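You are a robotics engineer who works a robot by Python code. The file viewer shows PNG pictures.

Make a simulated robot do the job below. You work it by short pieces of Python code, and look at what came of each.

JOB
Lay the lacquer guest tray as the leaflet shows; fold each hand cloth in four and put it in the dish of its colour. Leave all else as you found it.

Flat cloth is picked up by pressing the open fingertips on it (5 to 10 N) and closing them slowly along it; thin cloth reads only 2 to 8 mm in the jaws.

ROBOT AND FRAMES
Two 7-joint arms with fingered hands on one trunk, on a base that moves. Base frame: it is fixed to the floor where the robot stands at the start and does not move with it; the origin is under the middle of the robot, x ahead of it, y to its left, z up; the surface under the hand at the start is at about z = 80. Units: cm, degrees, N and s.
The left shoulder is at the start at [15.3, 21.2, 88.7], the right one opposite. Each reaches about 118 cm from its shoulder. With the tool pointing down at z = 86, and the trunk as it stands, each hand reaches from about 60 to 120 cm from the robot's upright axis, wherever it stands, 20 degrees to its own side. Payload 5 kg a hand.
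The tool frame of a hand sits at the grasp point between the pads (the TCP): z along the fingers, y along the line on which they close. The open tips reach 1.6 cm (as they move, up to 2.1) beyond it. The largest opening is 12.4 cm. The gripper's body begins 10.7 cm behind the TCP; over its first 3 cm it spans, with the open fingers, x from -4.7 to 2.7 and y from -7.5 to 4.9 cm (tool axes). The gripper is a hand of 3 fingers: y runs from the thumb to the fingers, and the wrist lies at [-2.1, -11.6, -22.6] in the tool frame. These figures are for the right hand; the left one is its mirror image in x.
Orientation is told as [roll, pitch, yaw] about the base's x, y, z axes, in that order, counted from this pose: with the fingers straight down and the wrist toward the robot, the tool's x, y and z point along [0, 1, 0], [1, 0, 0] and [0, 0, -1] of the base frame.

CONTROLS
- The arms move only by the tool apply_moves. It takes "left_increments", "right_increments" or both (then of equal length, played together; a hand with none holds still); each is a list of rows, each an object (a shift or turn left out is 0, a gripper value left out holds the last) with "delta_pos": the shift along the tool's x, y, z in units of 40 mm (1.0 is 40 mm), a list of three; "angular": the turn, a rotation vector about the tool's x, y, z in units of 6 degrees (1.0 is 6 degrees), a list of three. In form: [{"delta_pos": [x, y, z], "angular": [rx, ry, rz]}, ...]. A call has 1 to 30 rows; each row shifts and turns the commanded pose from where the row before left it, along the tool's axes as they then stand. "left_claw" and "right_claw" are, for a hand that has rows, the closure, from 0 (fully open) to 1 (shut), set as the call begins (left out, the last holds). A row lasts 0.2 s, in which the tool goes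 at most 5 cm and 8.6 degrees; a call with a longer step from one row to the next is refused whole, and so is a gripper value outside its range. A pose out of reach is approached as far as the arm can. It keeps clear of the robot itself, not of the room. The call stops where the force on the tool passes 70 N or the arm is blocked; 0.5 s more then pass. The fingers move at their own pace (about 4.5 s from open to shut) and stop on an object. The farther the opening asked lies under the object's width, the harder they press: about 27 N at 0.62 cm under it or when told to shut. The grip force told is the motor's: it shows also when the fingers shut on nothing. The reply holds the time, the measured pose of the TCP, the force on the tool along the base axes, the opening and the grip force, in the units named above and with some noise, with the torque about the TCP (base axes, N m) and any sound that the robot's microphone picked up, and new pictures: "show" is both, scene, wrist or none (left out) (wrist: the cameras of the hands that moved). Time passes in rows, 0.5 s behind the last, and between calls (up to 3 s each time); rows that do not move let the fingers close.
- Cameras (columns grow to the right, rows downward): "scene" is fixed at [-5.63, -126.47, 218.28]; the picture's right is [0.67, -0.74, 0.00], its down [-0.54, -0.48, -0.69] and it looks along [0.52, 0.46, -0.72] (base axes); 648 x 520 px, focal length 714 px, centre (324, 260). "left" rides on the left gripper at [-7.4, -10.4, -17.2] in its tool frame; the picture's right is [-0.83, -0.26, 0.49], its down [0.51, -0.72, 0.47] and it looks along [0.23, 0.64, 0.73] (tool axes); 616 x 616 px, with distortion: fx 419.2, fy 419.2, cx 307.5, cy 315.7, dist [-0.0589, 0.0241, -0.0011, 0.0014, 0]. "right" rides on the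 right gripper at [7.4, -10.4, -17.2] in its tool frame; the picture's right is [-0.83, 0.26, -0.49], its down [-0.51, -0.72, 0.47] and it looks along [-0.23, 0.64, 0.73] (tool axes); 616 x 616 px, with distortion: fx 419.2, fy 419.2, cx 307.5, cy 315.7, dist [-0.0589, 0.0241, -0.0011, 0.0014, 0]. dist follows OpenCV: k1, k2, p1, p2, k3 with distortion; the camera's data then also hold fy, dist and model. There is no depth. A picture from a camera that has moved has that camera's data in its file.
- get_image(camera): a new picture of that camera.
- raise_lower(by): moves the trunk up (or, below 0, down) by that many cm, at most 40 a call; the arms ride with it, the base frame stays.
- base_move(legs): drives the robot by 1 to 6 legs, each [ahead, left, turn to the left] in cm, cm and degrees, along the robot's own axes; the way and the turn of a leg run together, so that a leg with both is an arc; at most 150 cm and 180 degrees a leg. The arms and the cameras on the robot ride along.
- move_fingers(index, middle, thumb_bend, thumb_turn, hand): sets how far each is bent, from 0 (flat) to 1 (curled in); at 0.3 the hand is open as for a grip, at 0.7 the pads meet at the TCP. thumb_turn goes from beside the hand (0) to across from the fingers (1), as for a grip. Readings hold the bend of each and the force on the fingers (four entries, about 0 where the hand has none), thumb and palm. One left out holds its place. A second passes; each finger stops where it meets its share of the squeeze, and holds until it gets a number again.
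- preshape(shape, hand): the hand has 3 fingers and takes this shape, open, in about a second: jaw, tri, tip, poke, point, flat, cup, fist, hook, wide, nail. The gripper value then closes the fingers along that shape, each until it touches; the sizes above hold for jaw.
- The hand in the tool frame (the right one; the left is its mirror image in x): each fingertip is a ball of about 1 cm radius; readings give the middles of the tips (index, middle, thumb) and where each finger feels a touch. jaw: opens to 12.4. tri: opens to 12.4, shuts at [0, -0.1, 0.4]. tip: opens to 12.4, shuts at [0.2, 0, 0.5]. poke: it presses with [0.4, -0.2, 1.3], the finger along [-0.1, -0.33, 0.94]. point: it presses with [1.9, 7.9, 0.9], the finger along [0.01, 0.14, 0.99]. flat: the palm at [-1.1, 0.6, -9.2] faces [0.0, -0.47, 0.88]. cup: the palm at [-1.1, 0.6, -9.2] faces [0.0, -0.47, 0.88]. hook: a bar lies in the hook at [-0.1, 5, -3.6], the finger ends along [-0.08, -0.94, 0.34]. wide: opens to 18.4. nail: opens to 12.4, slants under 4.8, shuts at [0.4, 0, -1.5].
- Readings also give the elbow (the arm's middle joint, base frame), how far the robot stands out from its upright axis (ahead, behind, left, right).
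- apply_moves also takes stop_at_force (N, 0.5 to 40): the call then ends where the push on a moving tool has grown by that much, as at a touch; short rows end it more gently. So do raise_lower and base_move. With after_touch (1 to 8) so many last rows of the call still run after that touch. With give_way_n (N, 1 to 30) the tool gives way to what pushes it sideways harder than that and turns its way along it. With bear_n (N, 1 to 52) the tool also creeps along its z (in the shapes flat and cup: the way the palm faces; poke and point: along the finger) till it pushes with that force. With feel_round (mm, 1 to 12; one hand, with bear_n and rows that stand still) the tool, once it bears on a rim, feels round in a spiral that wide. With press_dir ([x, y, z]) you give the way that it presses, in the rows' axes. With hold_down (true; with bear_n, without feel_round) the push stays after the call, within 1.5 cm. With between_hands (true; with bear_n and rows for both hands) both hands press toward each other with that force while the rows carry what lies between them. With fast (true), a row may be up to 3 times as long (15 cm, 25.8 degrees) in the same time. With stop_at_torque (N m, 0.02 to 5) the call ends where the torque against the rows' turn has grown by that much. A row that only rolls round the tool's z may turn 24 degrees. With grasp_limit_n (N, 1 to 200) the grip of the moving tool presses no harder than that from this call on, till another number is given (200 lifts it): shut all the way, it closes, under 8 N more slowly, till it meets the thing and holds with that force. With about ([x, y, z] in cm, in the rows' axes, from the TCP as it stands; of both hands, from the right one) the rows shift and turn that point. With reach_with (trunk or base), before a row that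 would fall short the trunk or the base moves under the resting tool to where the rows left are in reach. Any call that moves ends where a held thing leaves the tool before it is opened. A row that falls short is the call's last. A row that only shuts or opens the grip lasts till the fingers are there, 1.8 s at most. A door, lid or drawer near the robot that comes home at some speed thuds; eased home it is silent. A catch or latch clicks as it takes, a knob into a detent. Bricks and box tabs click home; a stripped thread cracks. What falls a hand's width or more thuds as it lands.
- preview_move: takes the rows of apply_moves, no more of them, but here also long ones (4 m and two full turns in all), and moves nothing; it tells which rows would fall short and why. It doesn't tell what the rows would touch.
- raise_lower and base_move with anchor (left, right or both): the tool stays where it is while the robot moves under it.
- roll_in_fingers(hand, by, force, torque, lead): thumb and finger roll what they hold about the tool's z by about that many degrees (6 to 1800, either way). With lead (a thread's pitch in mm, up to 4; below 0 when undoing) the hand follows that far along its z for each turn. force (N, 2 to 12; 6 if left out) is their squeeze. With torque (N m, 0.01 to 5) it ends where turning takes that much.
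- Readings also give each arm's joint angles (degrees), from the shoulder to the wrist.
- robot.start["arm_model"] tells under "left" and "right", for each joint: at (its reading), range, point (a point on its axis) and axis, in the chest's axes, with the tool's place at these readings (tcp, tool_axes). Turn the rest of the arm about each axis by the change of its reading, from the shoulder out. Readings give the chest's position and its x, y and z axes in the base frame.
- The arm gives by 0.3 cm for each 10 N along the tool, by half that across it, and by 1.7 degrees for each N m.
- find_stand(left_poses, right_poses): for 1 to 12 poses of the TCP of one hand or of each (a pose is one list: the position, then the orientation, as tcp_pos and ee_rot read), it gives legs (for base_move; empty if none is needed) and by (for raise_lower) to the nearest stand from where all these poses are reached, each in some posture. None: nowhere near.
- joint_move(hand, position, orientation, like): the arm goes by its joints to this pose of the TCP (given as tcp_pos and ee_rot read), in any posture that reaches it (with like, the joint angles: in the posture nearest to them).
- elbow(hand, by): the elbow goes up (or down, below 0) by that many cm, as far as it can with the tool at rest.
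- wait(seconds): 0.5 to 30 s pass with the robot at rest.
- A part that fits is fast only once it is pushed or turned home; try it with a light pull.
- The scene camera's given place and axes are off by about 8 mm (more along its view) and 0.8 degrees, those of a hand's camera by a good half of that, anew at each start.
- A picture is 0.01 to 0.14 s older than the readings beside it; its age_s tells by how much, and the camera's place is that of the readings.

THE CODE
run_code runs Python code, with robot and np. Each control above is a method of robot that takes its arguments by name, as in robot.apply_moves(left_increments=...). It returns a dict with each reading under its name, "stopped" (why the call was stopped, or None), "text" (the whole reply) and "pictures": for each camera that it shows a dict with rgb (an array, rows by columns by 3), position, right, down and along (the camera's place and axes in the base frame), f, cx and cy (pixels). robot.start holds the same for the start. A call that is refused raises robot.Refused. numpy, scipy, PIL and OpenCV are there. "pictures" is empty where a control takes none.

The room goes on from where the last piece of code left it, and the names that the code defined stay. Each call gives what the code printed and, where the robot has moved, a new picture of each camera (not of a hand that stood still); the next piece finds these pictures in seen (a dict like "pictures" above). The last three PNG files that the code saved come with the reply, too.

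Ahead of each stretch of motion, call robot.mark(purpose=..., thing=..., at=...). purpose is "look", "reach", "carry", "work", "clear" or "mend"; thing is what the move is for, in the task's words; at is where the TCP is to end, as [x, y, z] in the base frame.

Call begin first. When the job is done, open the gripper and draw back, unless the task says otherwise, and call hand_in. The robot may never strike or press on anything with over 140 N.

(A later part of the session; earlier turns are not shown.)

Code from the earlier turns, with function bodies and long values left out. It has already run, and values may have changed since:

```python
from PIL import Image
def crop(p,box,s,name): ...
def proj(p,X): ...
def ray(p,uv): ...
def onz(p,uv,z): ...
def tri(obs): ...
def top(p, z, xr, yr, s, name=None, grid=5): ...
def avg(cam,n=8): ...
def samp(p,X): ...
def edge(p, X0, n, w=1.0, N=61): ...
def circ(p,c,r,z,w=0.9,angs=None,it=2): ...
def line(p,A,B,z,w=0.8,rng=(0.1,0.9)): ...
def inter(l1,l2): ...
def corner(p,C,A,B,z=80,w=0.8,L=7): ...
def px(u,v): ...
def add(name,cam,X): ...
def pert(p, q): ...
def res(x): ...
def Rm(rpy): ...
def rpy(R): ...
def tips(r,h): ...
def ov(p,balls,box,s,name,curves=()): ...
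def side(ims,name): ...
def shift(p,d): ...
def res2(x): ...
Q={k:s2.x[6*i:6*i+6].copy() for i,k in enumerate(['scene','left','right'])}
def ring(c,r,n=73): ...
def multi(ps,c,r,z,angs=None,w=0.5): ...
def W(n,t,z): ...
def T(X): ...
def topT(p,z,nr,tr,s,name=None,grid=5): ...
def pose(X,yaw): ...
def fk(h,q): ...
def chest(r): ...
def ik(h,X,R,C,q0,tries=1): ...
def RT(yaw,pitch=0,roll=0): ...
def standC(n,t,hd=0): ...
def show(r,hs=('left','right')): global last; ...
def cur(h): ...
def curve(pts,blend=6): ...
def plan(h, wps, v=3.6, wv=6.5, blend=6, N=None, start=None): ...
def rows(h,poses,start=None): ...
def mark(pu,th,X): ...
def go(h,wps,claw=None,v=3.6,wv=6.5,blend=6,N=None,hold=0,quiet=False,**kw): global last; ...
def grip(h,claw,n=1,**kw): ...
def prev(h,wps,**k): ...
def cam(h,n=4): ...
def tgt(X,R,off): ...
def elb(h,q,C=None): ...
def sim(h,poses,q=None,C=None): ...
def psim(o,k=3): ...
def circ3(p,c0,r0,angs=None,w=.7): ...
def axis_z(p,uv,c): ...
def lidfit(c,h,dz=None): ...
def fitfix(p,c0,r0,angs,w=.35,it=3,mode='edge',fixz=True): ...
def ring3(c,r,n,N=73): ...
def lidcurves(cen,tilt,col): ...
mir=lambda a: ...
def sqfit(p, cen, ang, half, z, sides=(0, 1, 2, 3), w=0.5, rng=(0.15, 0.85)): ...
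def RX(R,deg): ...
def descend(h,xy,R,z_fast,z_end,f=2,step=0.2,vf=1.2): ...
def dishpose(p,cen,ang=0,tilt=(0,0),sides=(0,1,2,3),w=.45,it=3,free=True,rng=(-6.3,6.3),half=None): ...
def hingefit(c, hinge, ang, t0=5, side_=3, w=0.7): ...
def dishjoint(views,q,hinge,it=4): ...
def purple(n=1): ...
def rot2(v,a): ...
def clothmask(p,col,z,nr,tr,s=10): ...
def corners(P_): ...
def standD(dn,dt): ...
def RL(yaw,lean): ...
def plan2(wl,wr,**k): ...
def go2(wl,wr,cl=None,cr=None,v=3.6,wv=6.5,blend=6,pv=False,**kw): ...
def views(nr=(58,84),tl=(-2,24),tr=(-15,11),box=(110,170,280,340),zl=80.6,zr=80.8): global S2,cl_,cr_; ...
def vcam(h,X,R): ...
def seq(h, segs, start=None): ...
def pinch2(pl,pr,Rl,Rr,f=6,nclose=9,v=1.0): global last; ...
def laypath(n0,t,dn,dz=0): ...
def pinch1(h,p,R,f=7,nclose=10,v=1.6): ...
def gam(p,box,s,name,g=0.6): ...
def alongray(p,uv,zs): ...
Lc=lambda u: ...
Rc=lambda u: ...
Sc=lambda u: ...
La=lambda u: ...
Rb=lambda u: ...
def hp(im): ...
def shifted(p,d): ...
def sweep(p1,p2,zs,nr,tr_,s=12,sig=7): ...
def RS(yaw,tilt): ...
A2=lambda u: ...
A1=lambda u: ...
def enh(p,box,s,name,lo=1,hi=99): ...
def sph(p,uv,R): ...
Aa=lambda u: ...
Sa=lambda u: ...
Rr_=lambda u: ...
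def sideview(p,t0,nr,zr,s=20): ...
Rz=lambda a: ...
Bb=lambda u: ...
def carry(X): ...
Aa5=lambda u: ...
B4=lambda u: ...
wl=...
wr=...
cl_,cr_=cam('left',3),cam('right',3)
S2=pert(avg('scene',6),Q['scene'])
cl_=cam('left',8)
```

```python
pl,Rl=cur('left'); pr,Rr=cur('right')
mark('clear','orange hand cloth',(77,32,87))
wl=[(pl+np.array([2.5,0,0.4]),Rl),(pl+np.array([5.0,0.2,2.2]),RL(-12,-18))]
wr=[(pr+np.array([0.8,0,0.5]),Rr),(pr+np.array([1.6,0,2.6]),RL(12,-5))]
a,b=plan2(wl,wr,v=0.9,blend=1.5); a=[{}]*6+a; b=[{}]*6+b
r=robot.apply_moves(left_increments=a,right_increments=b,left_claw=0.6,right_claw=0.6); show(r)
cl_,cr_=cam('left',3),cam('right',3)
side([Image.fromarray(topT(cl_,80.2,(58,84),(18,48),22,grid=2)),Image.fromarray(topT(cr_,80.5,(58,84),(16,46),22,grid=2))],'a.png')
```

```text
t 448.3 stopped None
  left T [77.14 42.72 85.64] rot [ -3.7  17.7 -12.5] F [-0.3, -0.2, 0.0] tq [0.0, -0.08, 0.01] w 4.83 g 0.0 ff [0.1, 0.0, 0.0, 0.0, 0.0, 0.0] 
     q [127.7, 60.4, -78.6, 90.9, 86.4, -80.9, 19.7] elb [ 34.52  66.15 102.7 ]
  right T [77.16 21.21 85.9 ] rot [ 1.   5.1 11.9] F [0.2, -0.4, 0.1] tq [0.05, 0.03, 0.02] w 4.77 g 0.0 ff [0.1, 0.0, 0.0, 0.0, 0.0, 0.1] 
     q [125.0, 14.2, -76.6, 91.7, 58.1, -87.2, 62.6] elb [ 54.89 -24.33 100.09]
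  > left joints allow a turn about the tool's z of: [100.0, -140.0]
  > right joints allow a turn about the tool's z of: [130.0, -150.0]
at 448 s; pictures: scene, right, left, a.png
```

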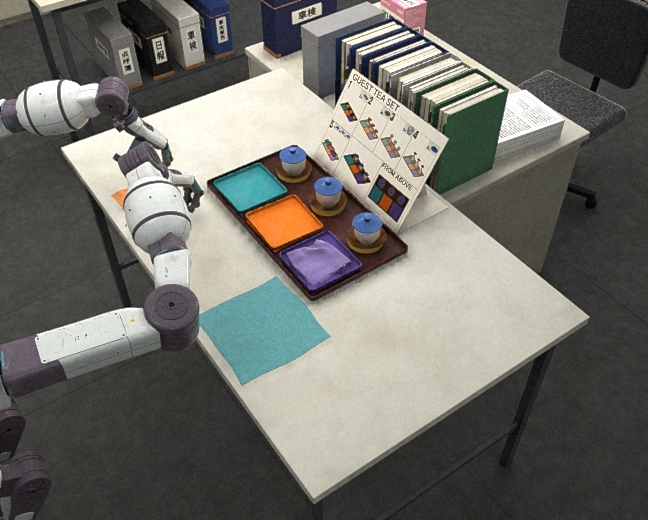

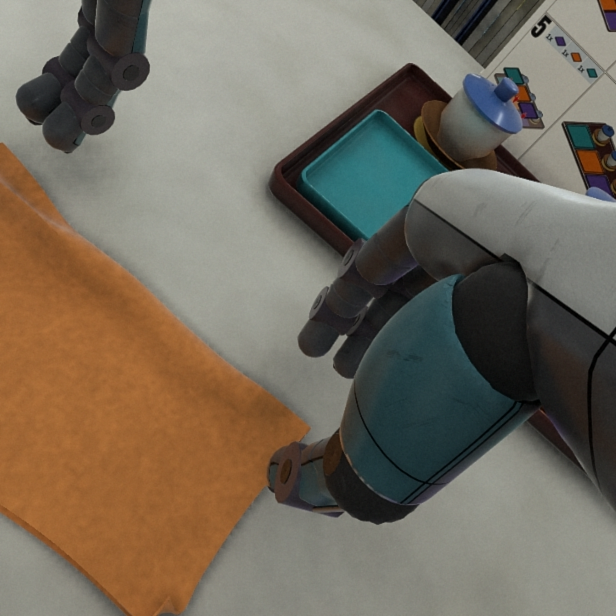

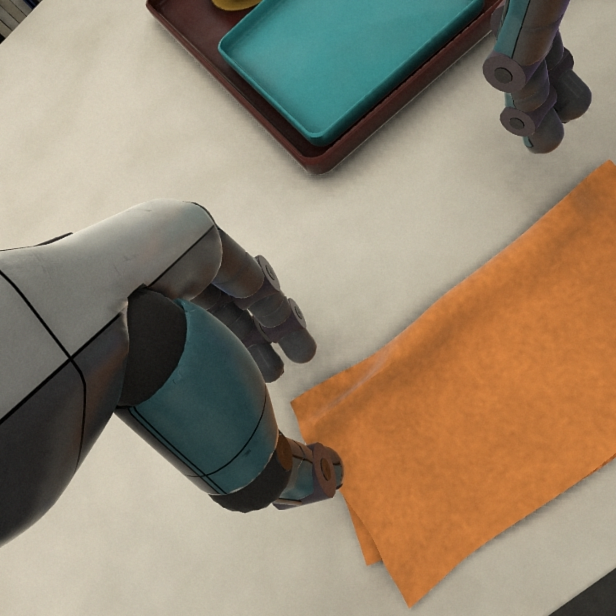

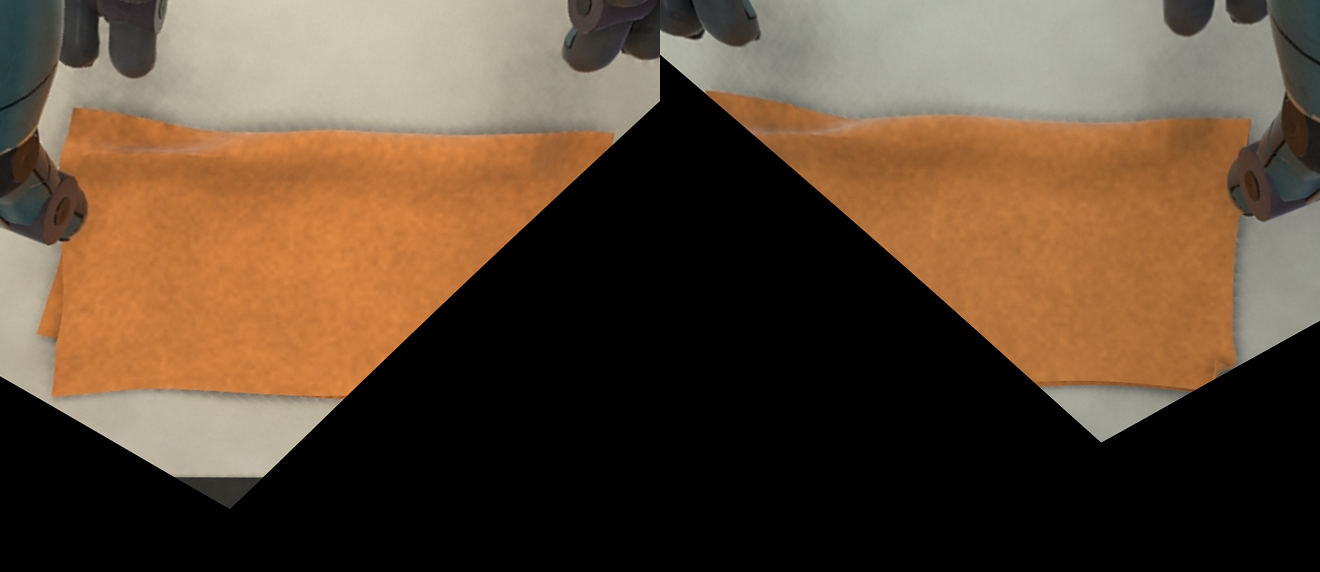

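```python
wl=[(np.array([77,47,90.]),RL(-22,-8)),(np.array([73,56,92.]),RT(-48))]
wr=[(np.array([76,23,88.5]),RT(28)),(np.array([71.5,31.5,87.]),RT(90))]
psim(sim('left',plan('left',wl)),9); psim(sim('right',plan('right',wr)),9)
mark('reach','orange hand cloth (middle of the strip, for the second fold)',(71.5,31.7,82))
r=go2(wl,wr,blend=3,pv=True)
cl_,cr_=cam('left',4),cam('right',4)
topT(cl_,79.8,(60,84),(16,50),30,'a.png',grid=2); topT(cr_,80.4,(60,84),(22,50),30,'b.png',grid=2)
```

```text
[77.12 43.33 86.26] [128.  61. -78.  91.  87. -80.  18.] 0.02 [ 33.91  66.56 102.78]
   [73. 56. 92.] [125.  74. -70.  86. 109. -76. -36.] 0.02 [ 24.49  71.3  102.62]
   [77.   21.46 86.26] [125.  14. -76.  92.  58. -86.  61.] 0.01 [ 54.88 -24.53 100.15]
   [73.02 28.62 87.51] [123.  12. -73.  88.  78. -69.   8.] 0.0 [ 55.04 -22.78  98.46]
   [71.5 31.5 87. ] [121.   7. -70.  80.  91. -72. -21.] 0.01 [ 55.34 -18.53  97.28]
every row is in reach
t 451.7 stopped None
  left T [72.99 56.04 92.1 ] rot [ -0.1  -0.1 -47.9] F [0.3, -0.2, 0.0] tq [0.03, 0.03, -0.02] w 4.83 g 0.0 ff [0.1, 0.0, 0.1, 0.0, 0.0, 0.0] 
     q [124.6, 73.7, -69.3, 86.0, 109.1, -75.8, -35.7] elb [ 24.52  71.29 102.49]
  right T [71.54 31.52 87.07] rot [ 0.1 -0.  90.1] F [0.2, -0.4, 0.0] tq [0.05, 0.02, 0.0] w 4.77 g 0.1 ff [0.0, 0.1, 0.0, 0.0, 0.1, 0.1] 
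     q [121.3, 6.9, -69.7, 79.3, 91.3, -72.6, -20.9] elb [ 55.34 -18.43  97.2 ]
  > left joints allow a turn about the tool's z of: [130.0, -210.0]
  > right joints allow a turn about the tool's z of: [190.0, -90.0]
at 452 s; pictures: scene, right, left, a.png, b.png
```

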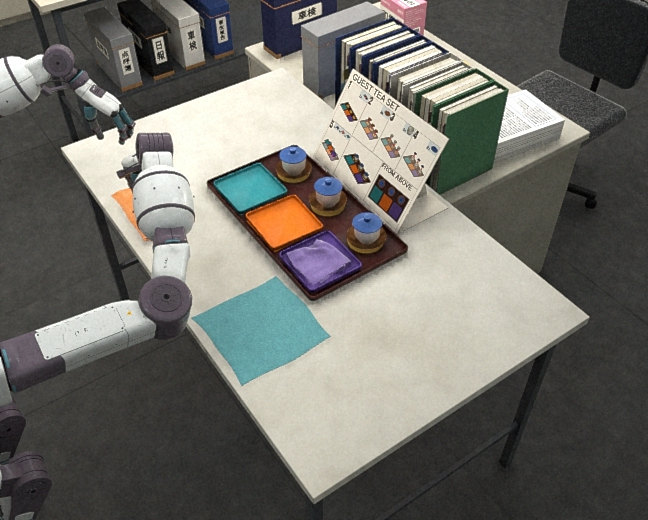

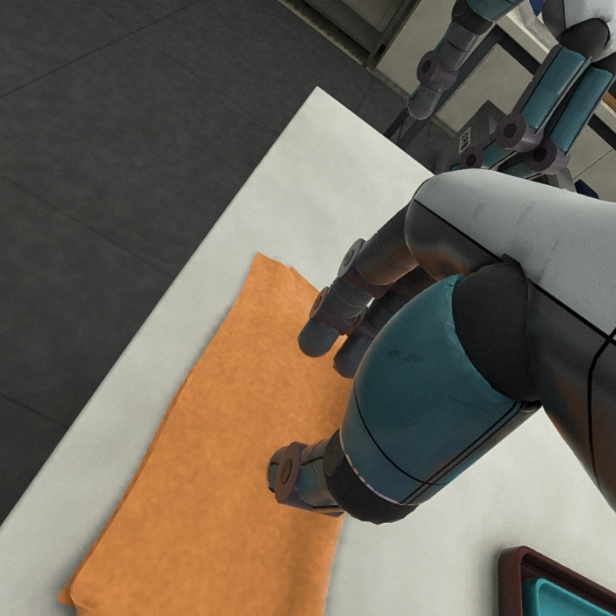

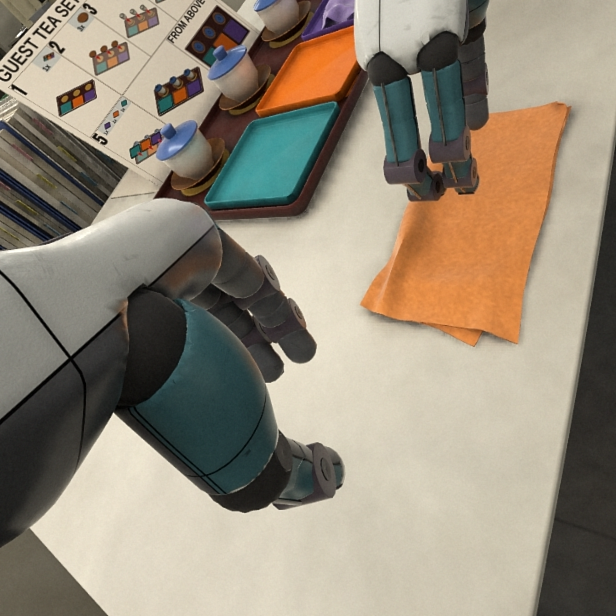

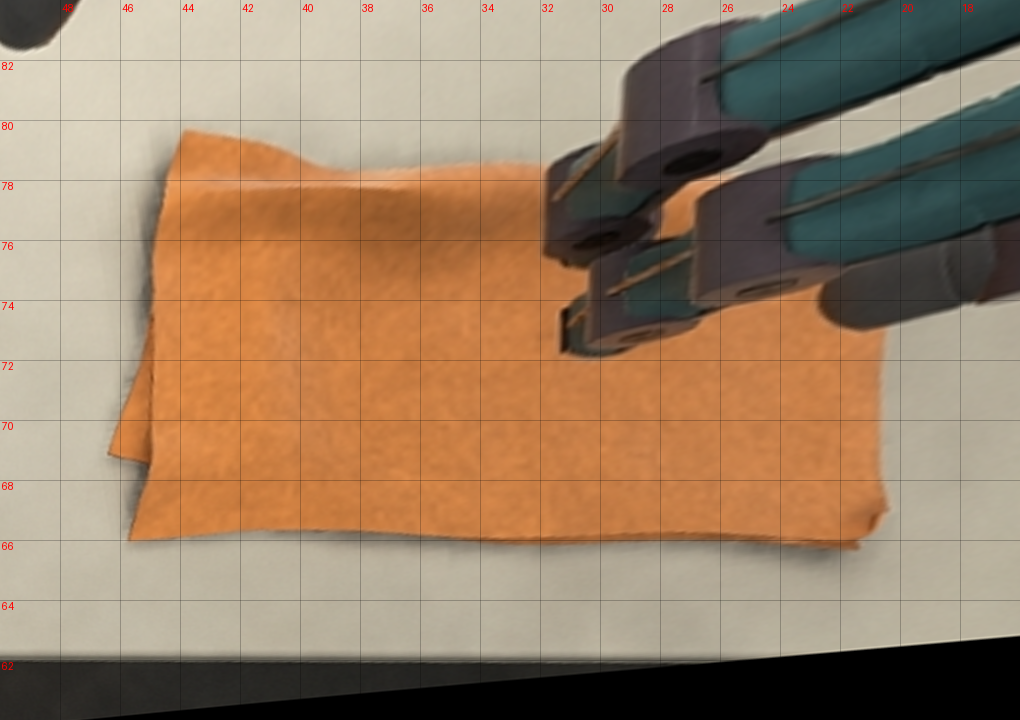

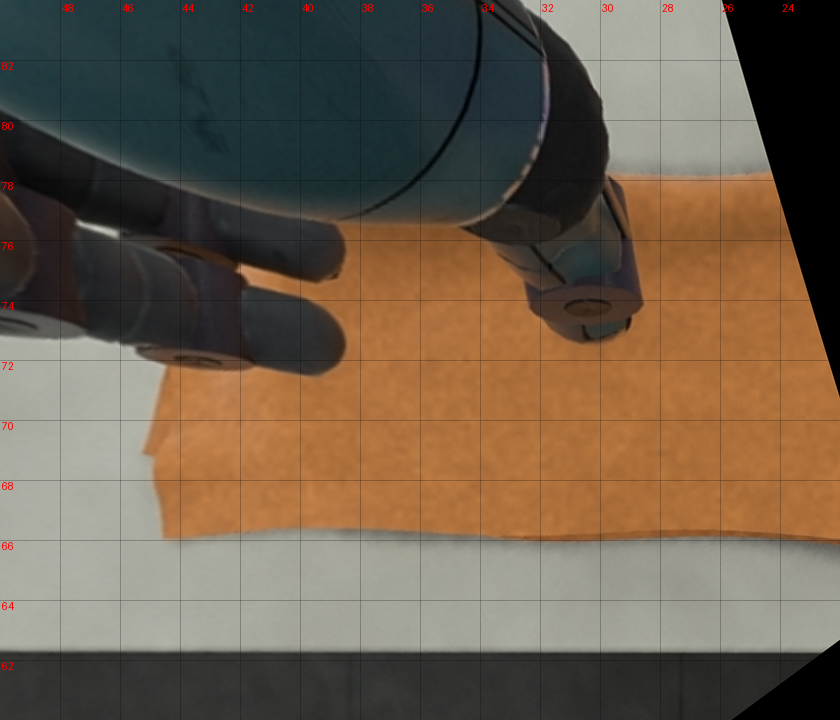

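```python
mark('work','orange hand cloth (second fold)',(71.6,31.6,82))
r=pinch1('right',(71.6,31.6,82.6),RT(90))
cl_,cr_=cam('left',3),cam('right',2)
topT(cl_,79.8,(60,84),(16,50),30,'a.png',grid=2)
```

```text
t 454.4 stopped None
  right T [71.56 31.61 81.86] rot [ 0.  0. 90.] F [0.3, -0.3, 7.7] tq [-0.07, 0.09, -0.01] w 4.81 g 0.1 ff [0.0, 0.1, 0.0, 0.0, 0.1, 0.0] 
     q [118.3, 7.2, -70.6, 80.1, 88.6, -70.7, -21.5] elb [ 55.1  -18.71  93.6 ]
  > right joints allow a turn about the tool's z of: [190.0, -100.0]
t 458.7 stopped None
  right T [71.55 31.62 81.9 ] rot [ 0.  0. 90.] F [0.7, -0.1, 5.8] tq [-0.04, 0.03, 0.01] w 0.0 g 26.8 ff [0.1, 0.0, 0.1, 0.1, 0.1, 0.0] 
     q [118.2, 7.1, -70.5, 80.1, 88.5, -70.8, -21.5] elb [ 55.08 -18.6   93.59]
  > right joints allow a turn about the tool's z of: [190.0, -100.0]
at 459 s; pictures: scene, right, a.png
```

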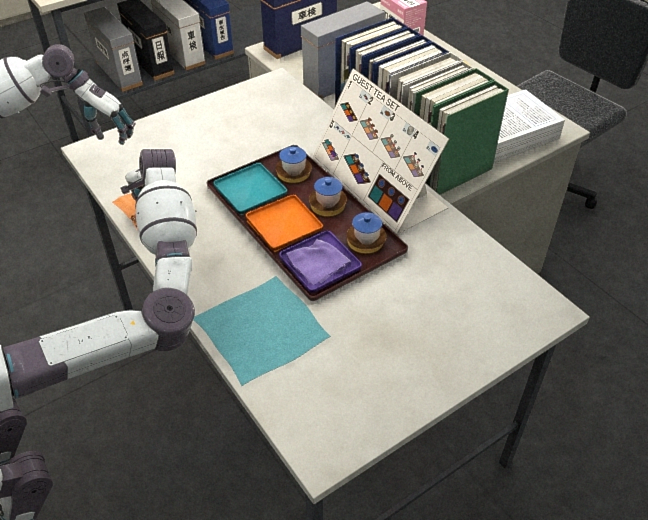

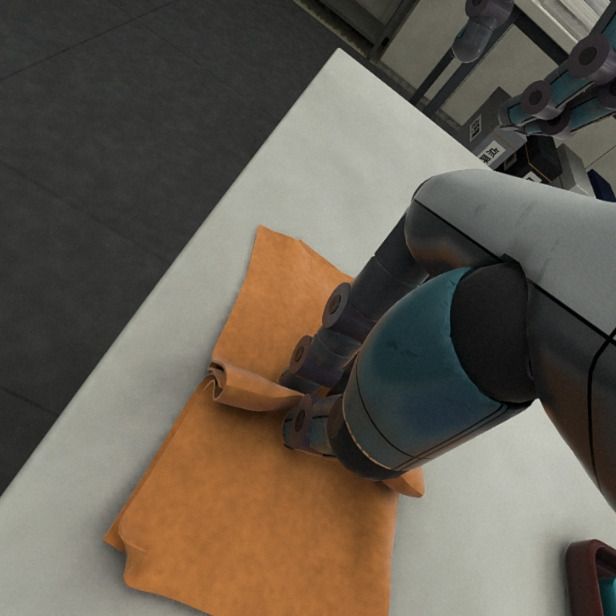

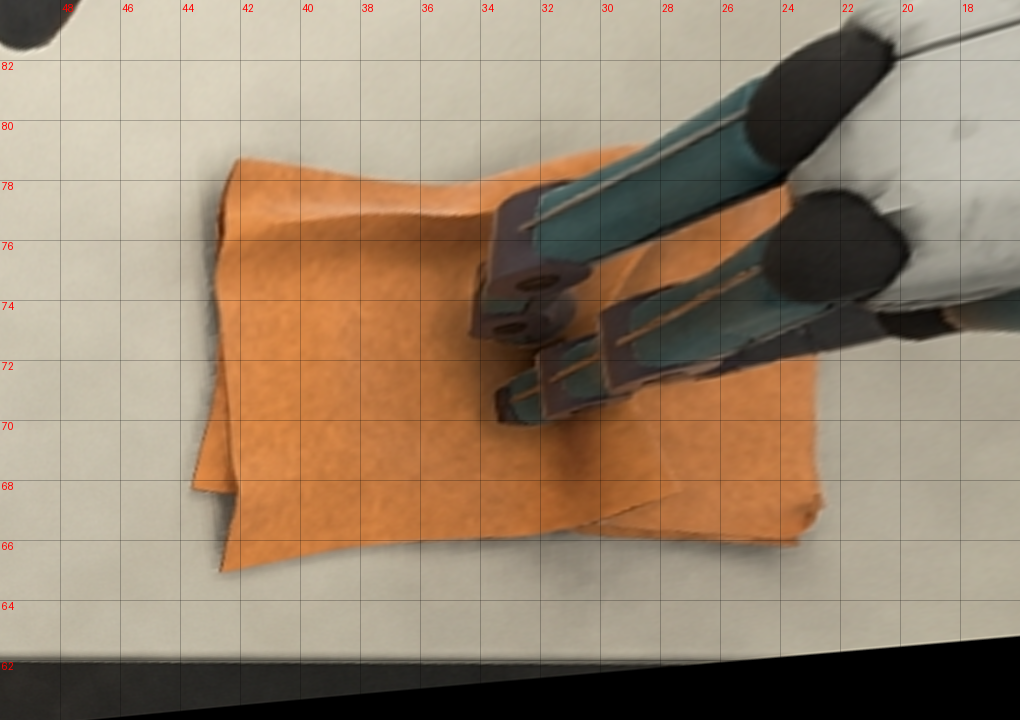

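```python
wps=[(np.array([71.8,31.4,94.5]),RT(88)),(np.array([79,18.,95.8]),RT(48)),(np.array([88.0,5.1,95.0]),RT(-2))]
mark('carry','orange hand cloth to the orange dish',(104.5,4.5,84.3))
ps=plan('right',wps,v=2.1,wv=5.5,blend=3); print(len(ps))
r=go('right',wps,v=2.1,wv=5.5,blend=3)
for i in range(8): robot.get_image(camera='scene')
cr_=cam('right',1); cl_=cam('left',3); S2=pert(avg('scene',3),Q['scene']); crop(S2,(200,140,340,280),7,'b.png'); gam(cr_,(130,340,420,600),3.6,'a.png',0.8); gam(cl_,(230,0,430,170),5,'c.png',0.8)
```

```text
25
t 464.2 stopped None
  right T [88.03  5.05 94.72] rot [ 0.2 -0.2 -2. ] F [0.0, 0.0, -0.2] tq [0.01, 0.02, 0.0] w 0.0 g 27.0 ff [0.0, 0.1, 0.0, 0.0, 0.1, 0.0] 
     q [132.1, 23.9, -74.6, 85.1, 58.2, -88.0, 59.3] elb [ 52.94 -32.28 104.72]
  > right joints allow a turn about the tool's z of: [110.0, -130.0]
at 465 s; pictures: scene, right, b.png, a.png, c.png
```

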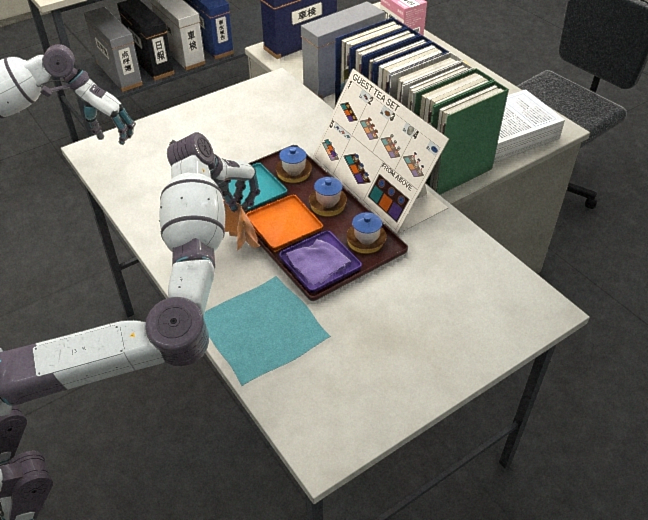

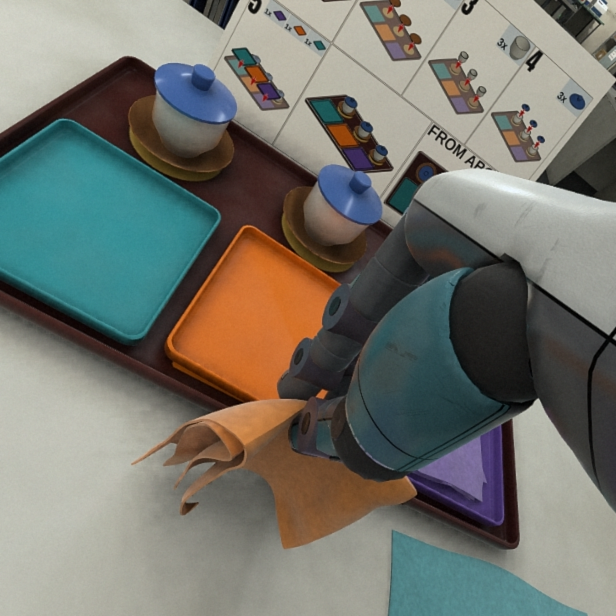

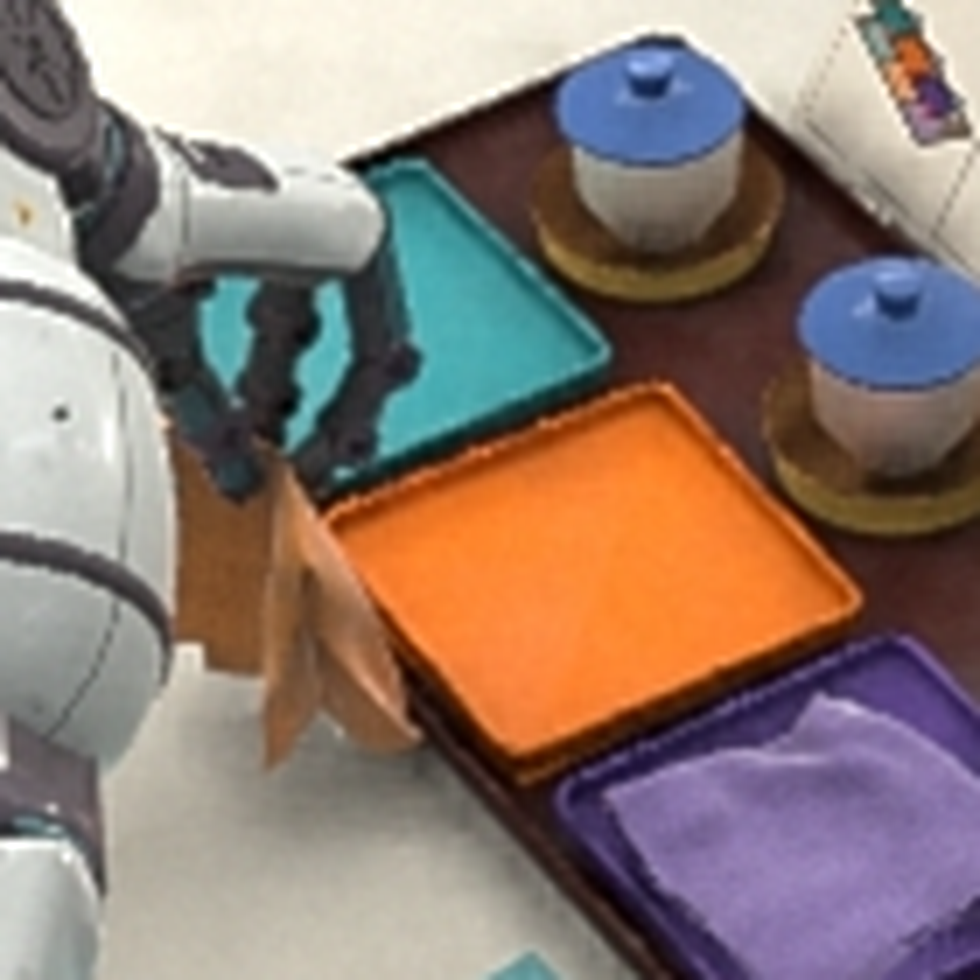

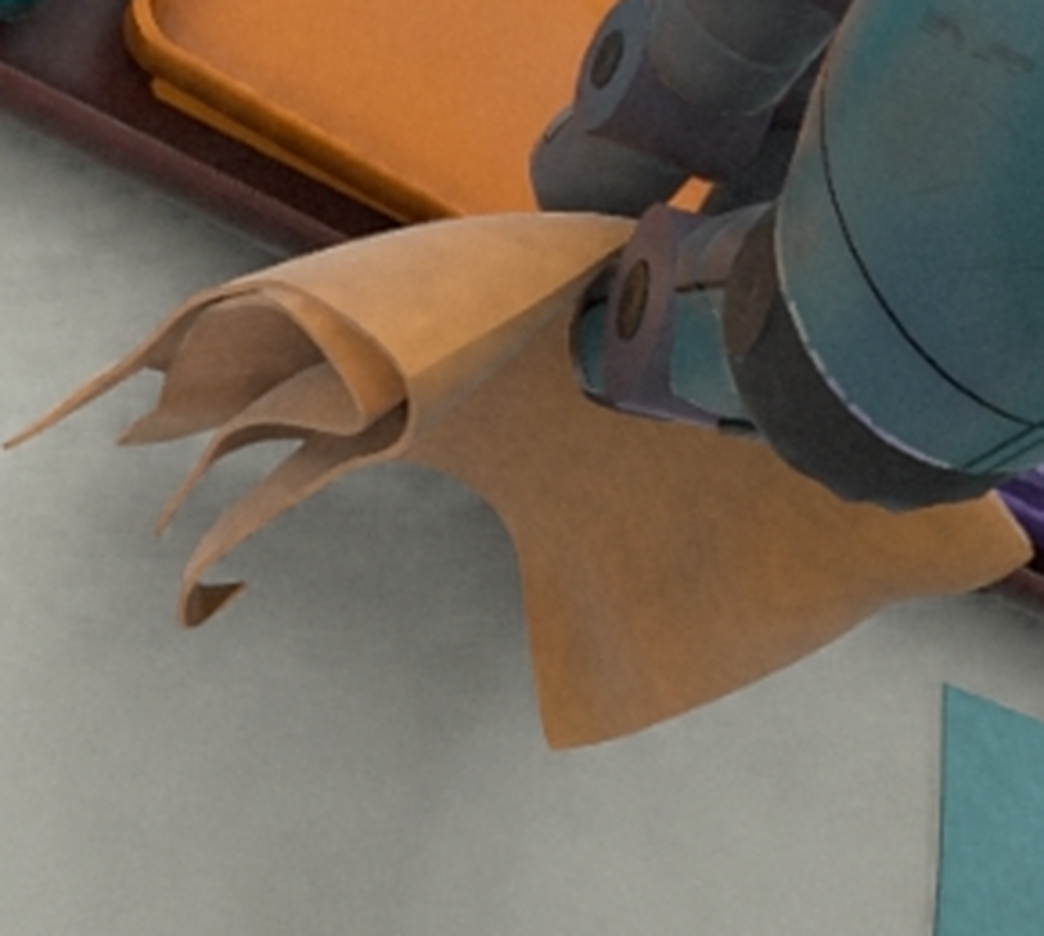

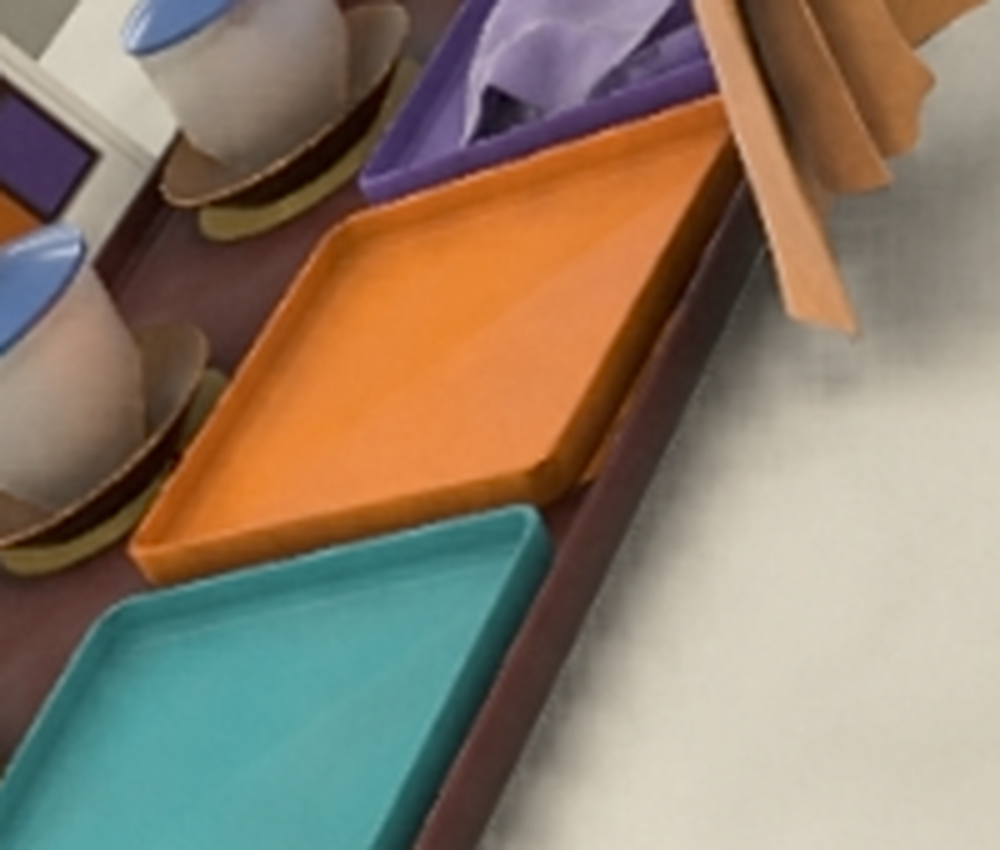

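```python
cr_=cam('right',2); S2=pert(avg('scene',4),Q['scene']); cl_=cam('left',2)
Sx=lambda u:np.array([200+u[0]/7-.5,140+u[1]/7-.5]); Rx_=lambda u:np.array([130+u[0]/3.6-.5,340+u[1]/3.6-.5]); Lx=lambda u:np.array([230+u[0]/5-.5,u[1]/5-.5])
crs=shifted(cr_,(-0.1,0.7,0))
for k,obs in dict(lead=[(S2,Sx((418,738))),(crs,Rx_((1033,553)))],trail=[(S2,Sx((268,770))),(crs,Rx_((553,748)))],c1=[(cl_,Lx((857,337))),(crs,Rx_((3,447)))],c2=[(cl_,Lx((890,182))),(crs,Rx_((157,535)))]).items():
    x=tri(obs); print(k,T(x[0]),np.round(x[1],2))
crop(S2,(215,190,285,260),14,'b.png'); topT(cr_,82,(88,112),(-8,16),35,'a.png',grid=2)
```

```text
lead [88.09 -5.6  88.49] [0.79 0.79]
trail [83.89  0.39 83.52] [0.04 0.04]
c1 [85.22 11.32 81.54] [0.15 0.15]
c2 [84.48  8.47 83.49] [0.11 0.11]
at 467 s; pictures: b.png, a.png
```

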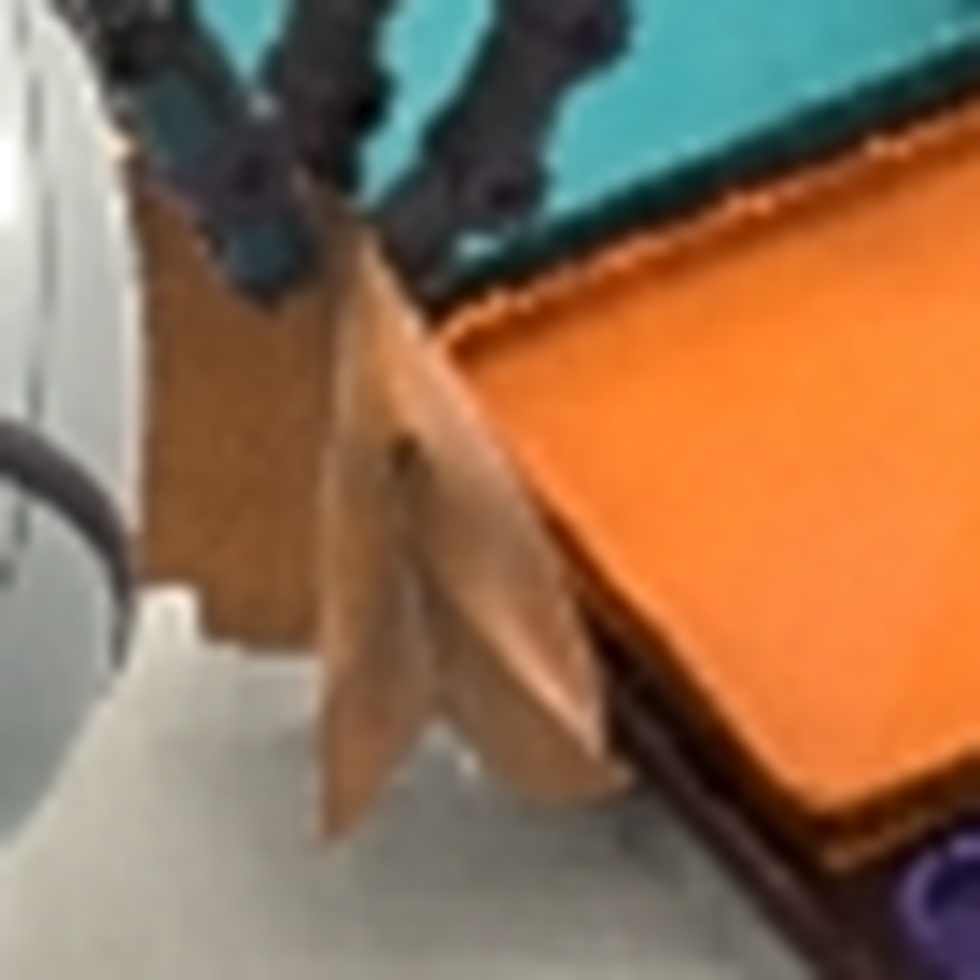

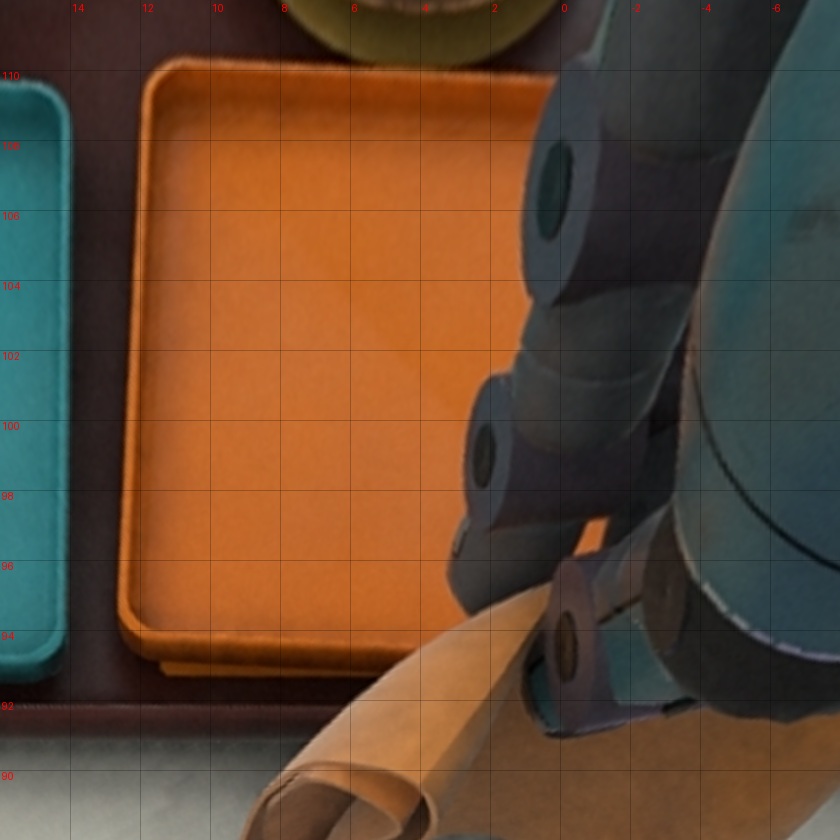

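```python
R2=RT(-2)
lay=[(np.array([88.2,5.0,92.2]),R2),(np.array([96.5,4.7,89.6]),R2),(np.array([102.6,4.45,85.6]),R2),(np.array([104.6,4.4,84.3]),R2)]
prev('right',lay)
r=go('right',lay,v=1.05,blend=1.5)
cr_=cam('right',2); S2=pert(avg('scene',4),Q['scene']); crop(S2,(235,150,365,280),8,'b.png'); topT(cr_,82,(88,112),(-8,16),40,'a.png',grid=2); cl_=cam('left',3); gam(cl_,(230,0,400,140),6,'c.png',0.8)
```

```text
every row is in reach
right fingertips at the last pose, as now bent (base frame): [[102.7, -21.2, 83.7], [102.4, -23.8, 83.7], [100.7, -22.1, 83.8]]
t 471.5 stopped None
  right T [104.52   4.37  84.2 ] rot [-0.3  0.3 -1.9] F [0.0, -0.4, 0.1] tq [0.07, 0.0, 0.02] w 0.0 g 26.4 ff [0.0, 0.0, 0.0, 0.0, 0.1, 0.0] 
     q [127.7, 9.5, -76.7, 47.0, 56.2, -69.7, 40.9] elb [ 55.67 -20.54 101.12]
  > right joints allow a turn about the tool's z of: [50.0, -50.0]
at 472 s; pictures: scene, right, b.png, a.png, c.png
```

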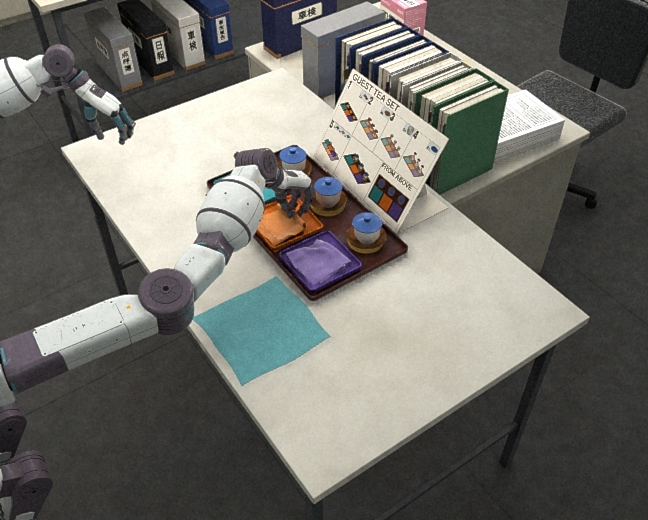

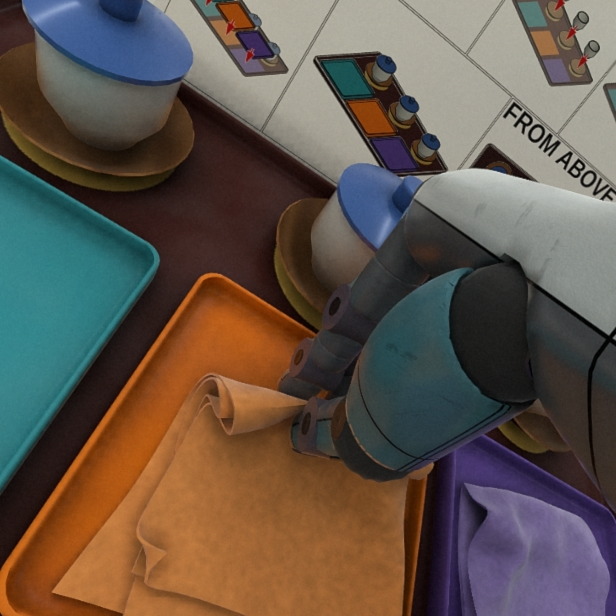

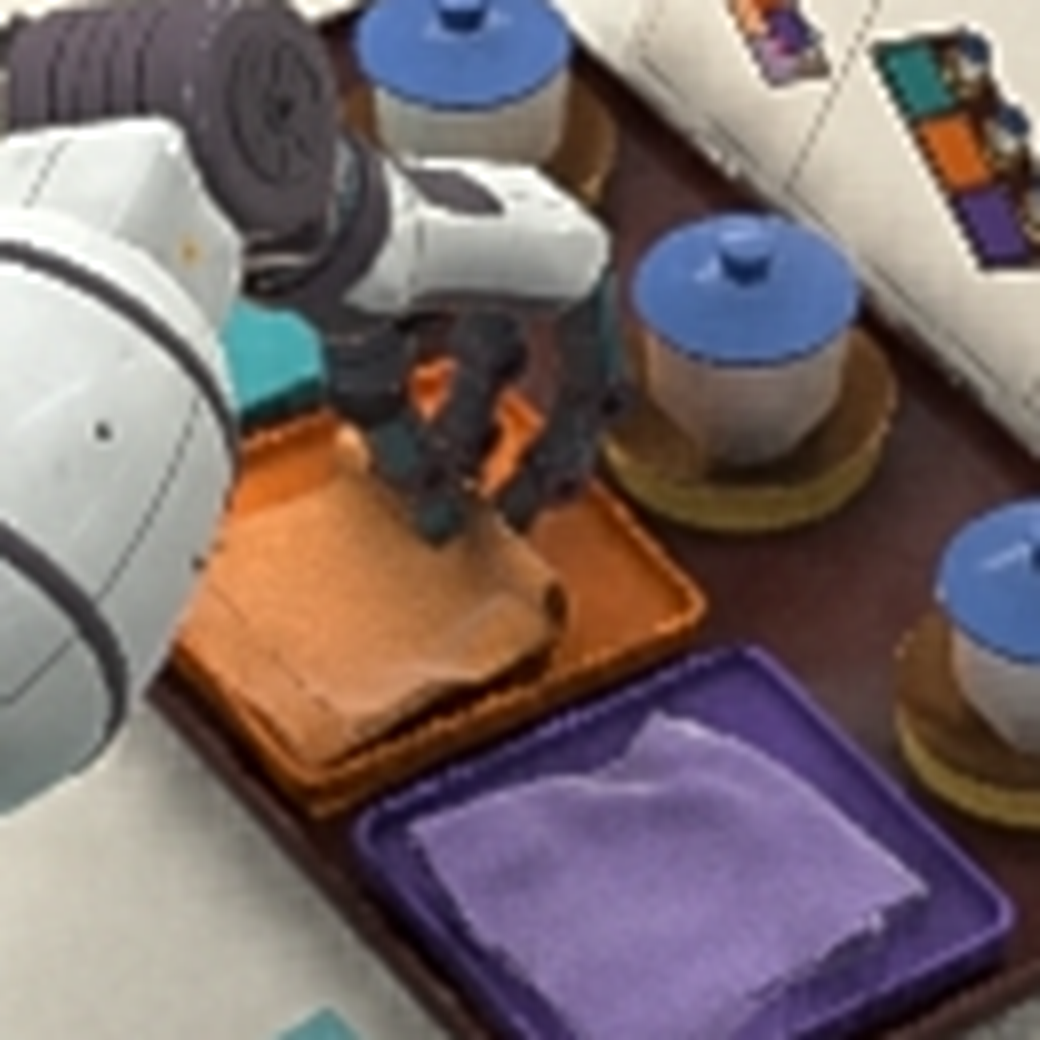

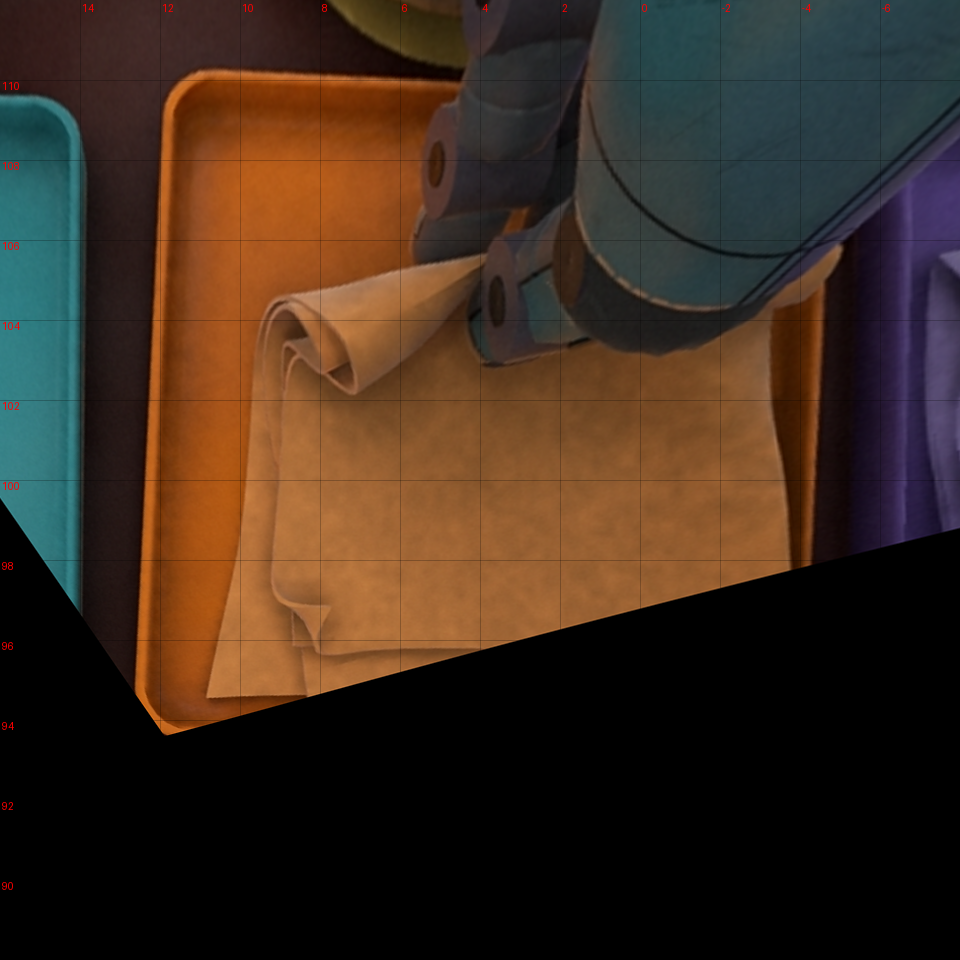

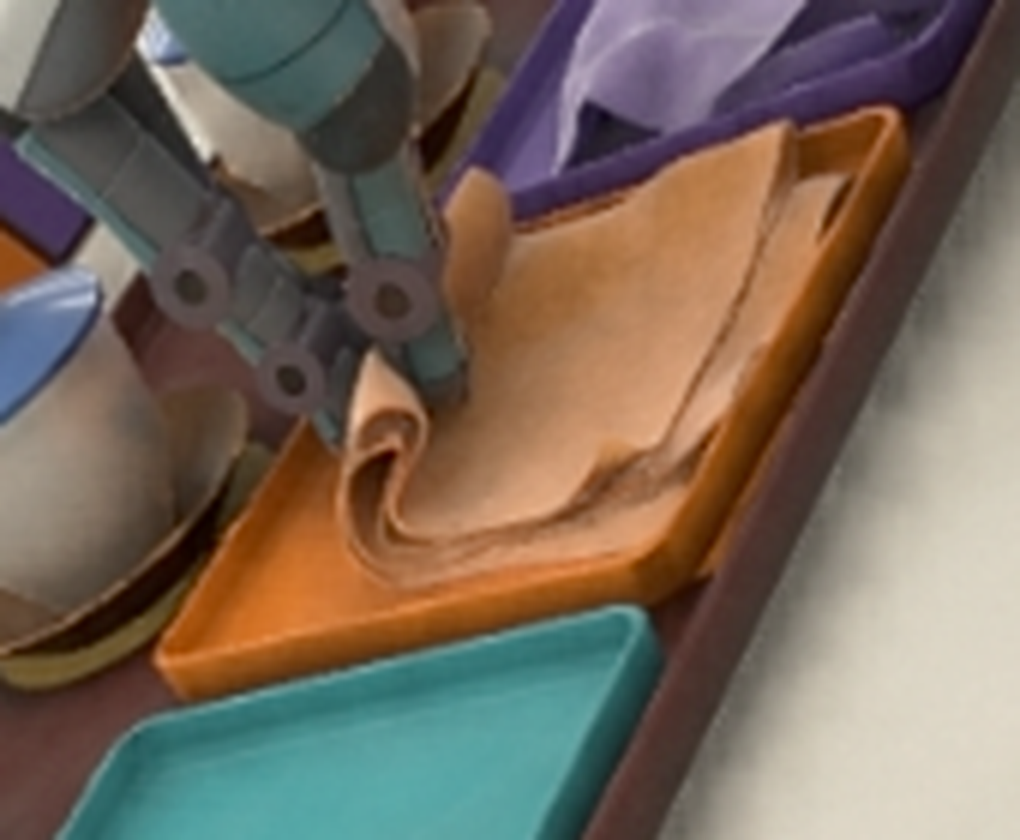

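```python
go('right',[(np.array([105.1,5.1,84.3]),R2)],v=0.5,quiet=True)
mark('clear','orange hand cloth',(105.1,5.1,84.3))
r=grip('right',0.76,5)
cr_=cam('right',2); S2=pert(avg('scene',4),Q['scene']); crop(S2,(235,150,365,280),8,'b.png'); topT(cr_,82,(88,112),(-8,16),40,'a.png',grid=2); cl_=cam('left',3); gam(cl_,(230,0,400,140),6,'c.png',0.8)
```

```text
t 474.5 stopped None
  right T [105.07   5.11  84.32] rot [ 0.1 -0.1 -2.4] F [0.2, -0.2, 0.1] tq [0.04, 0.03, 0.01] w 3.21 g 0.1 ff [0.0, 0.0, 0.0, 0.1, 0.0, 0.0] 
     q [127.9, 8.1, -76.5, 44.9, 56.0, -69.0, 40.9] elb [ 55.78 -19.35 101.31]
  > right joints allow a turn about the tool's z of: [40.0, -50.0]
at 475 s; pictures: scene, right, b.png, a.png, c.png
```

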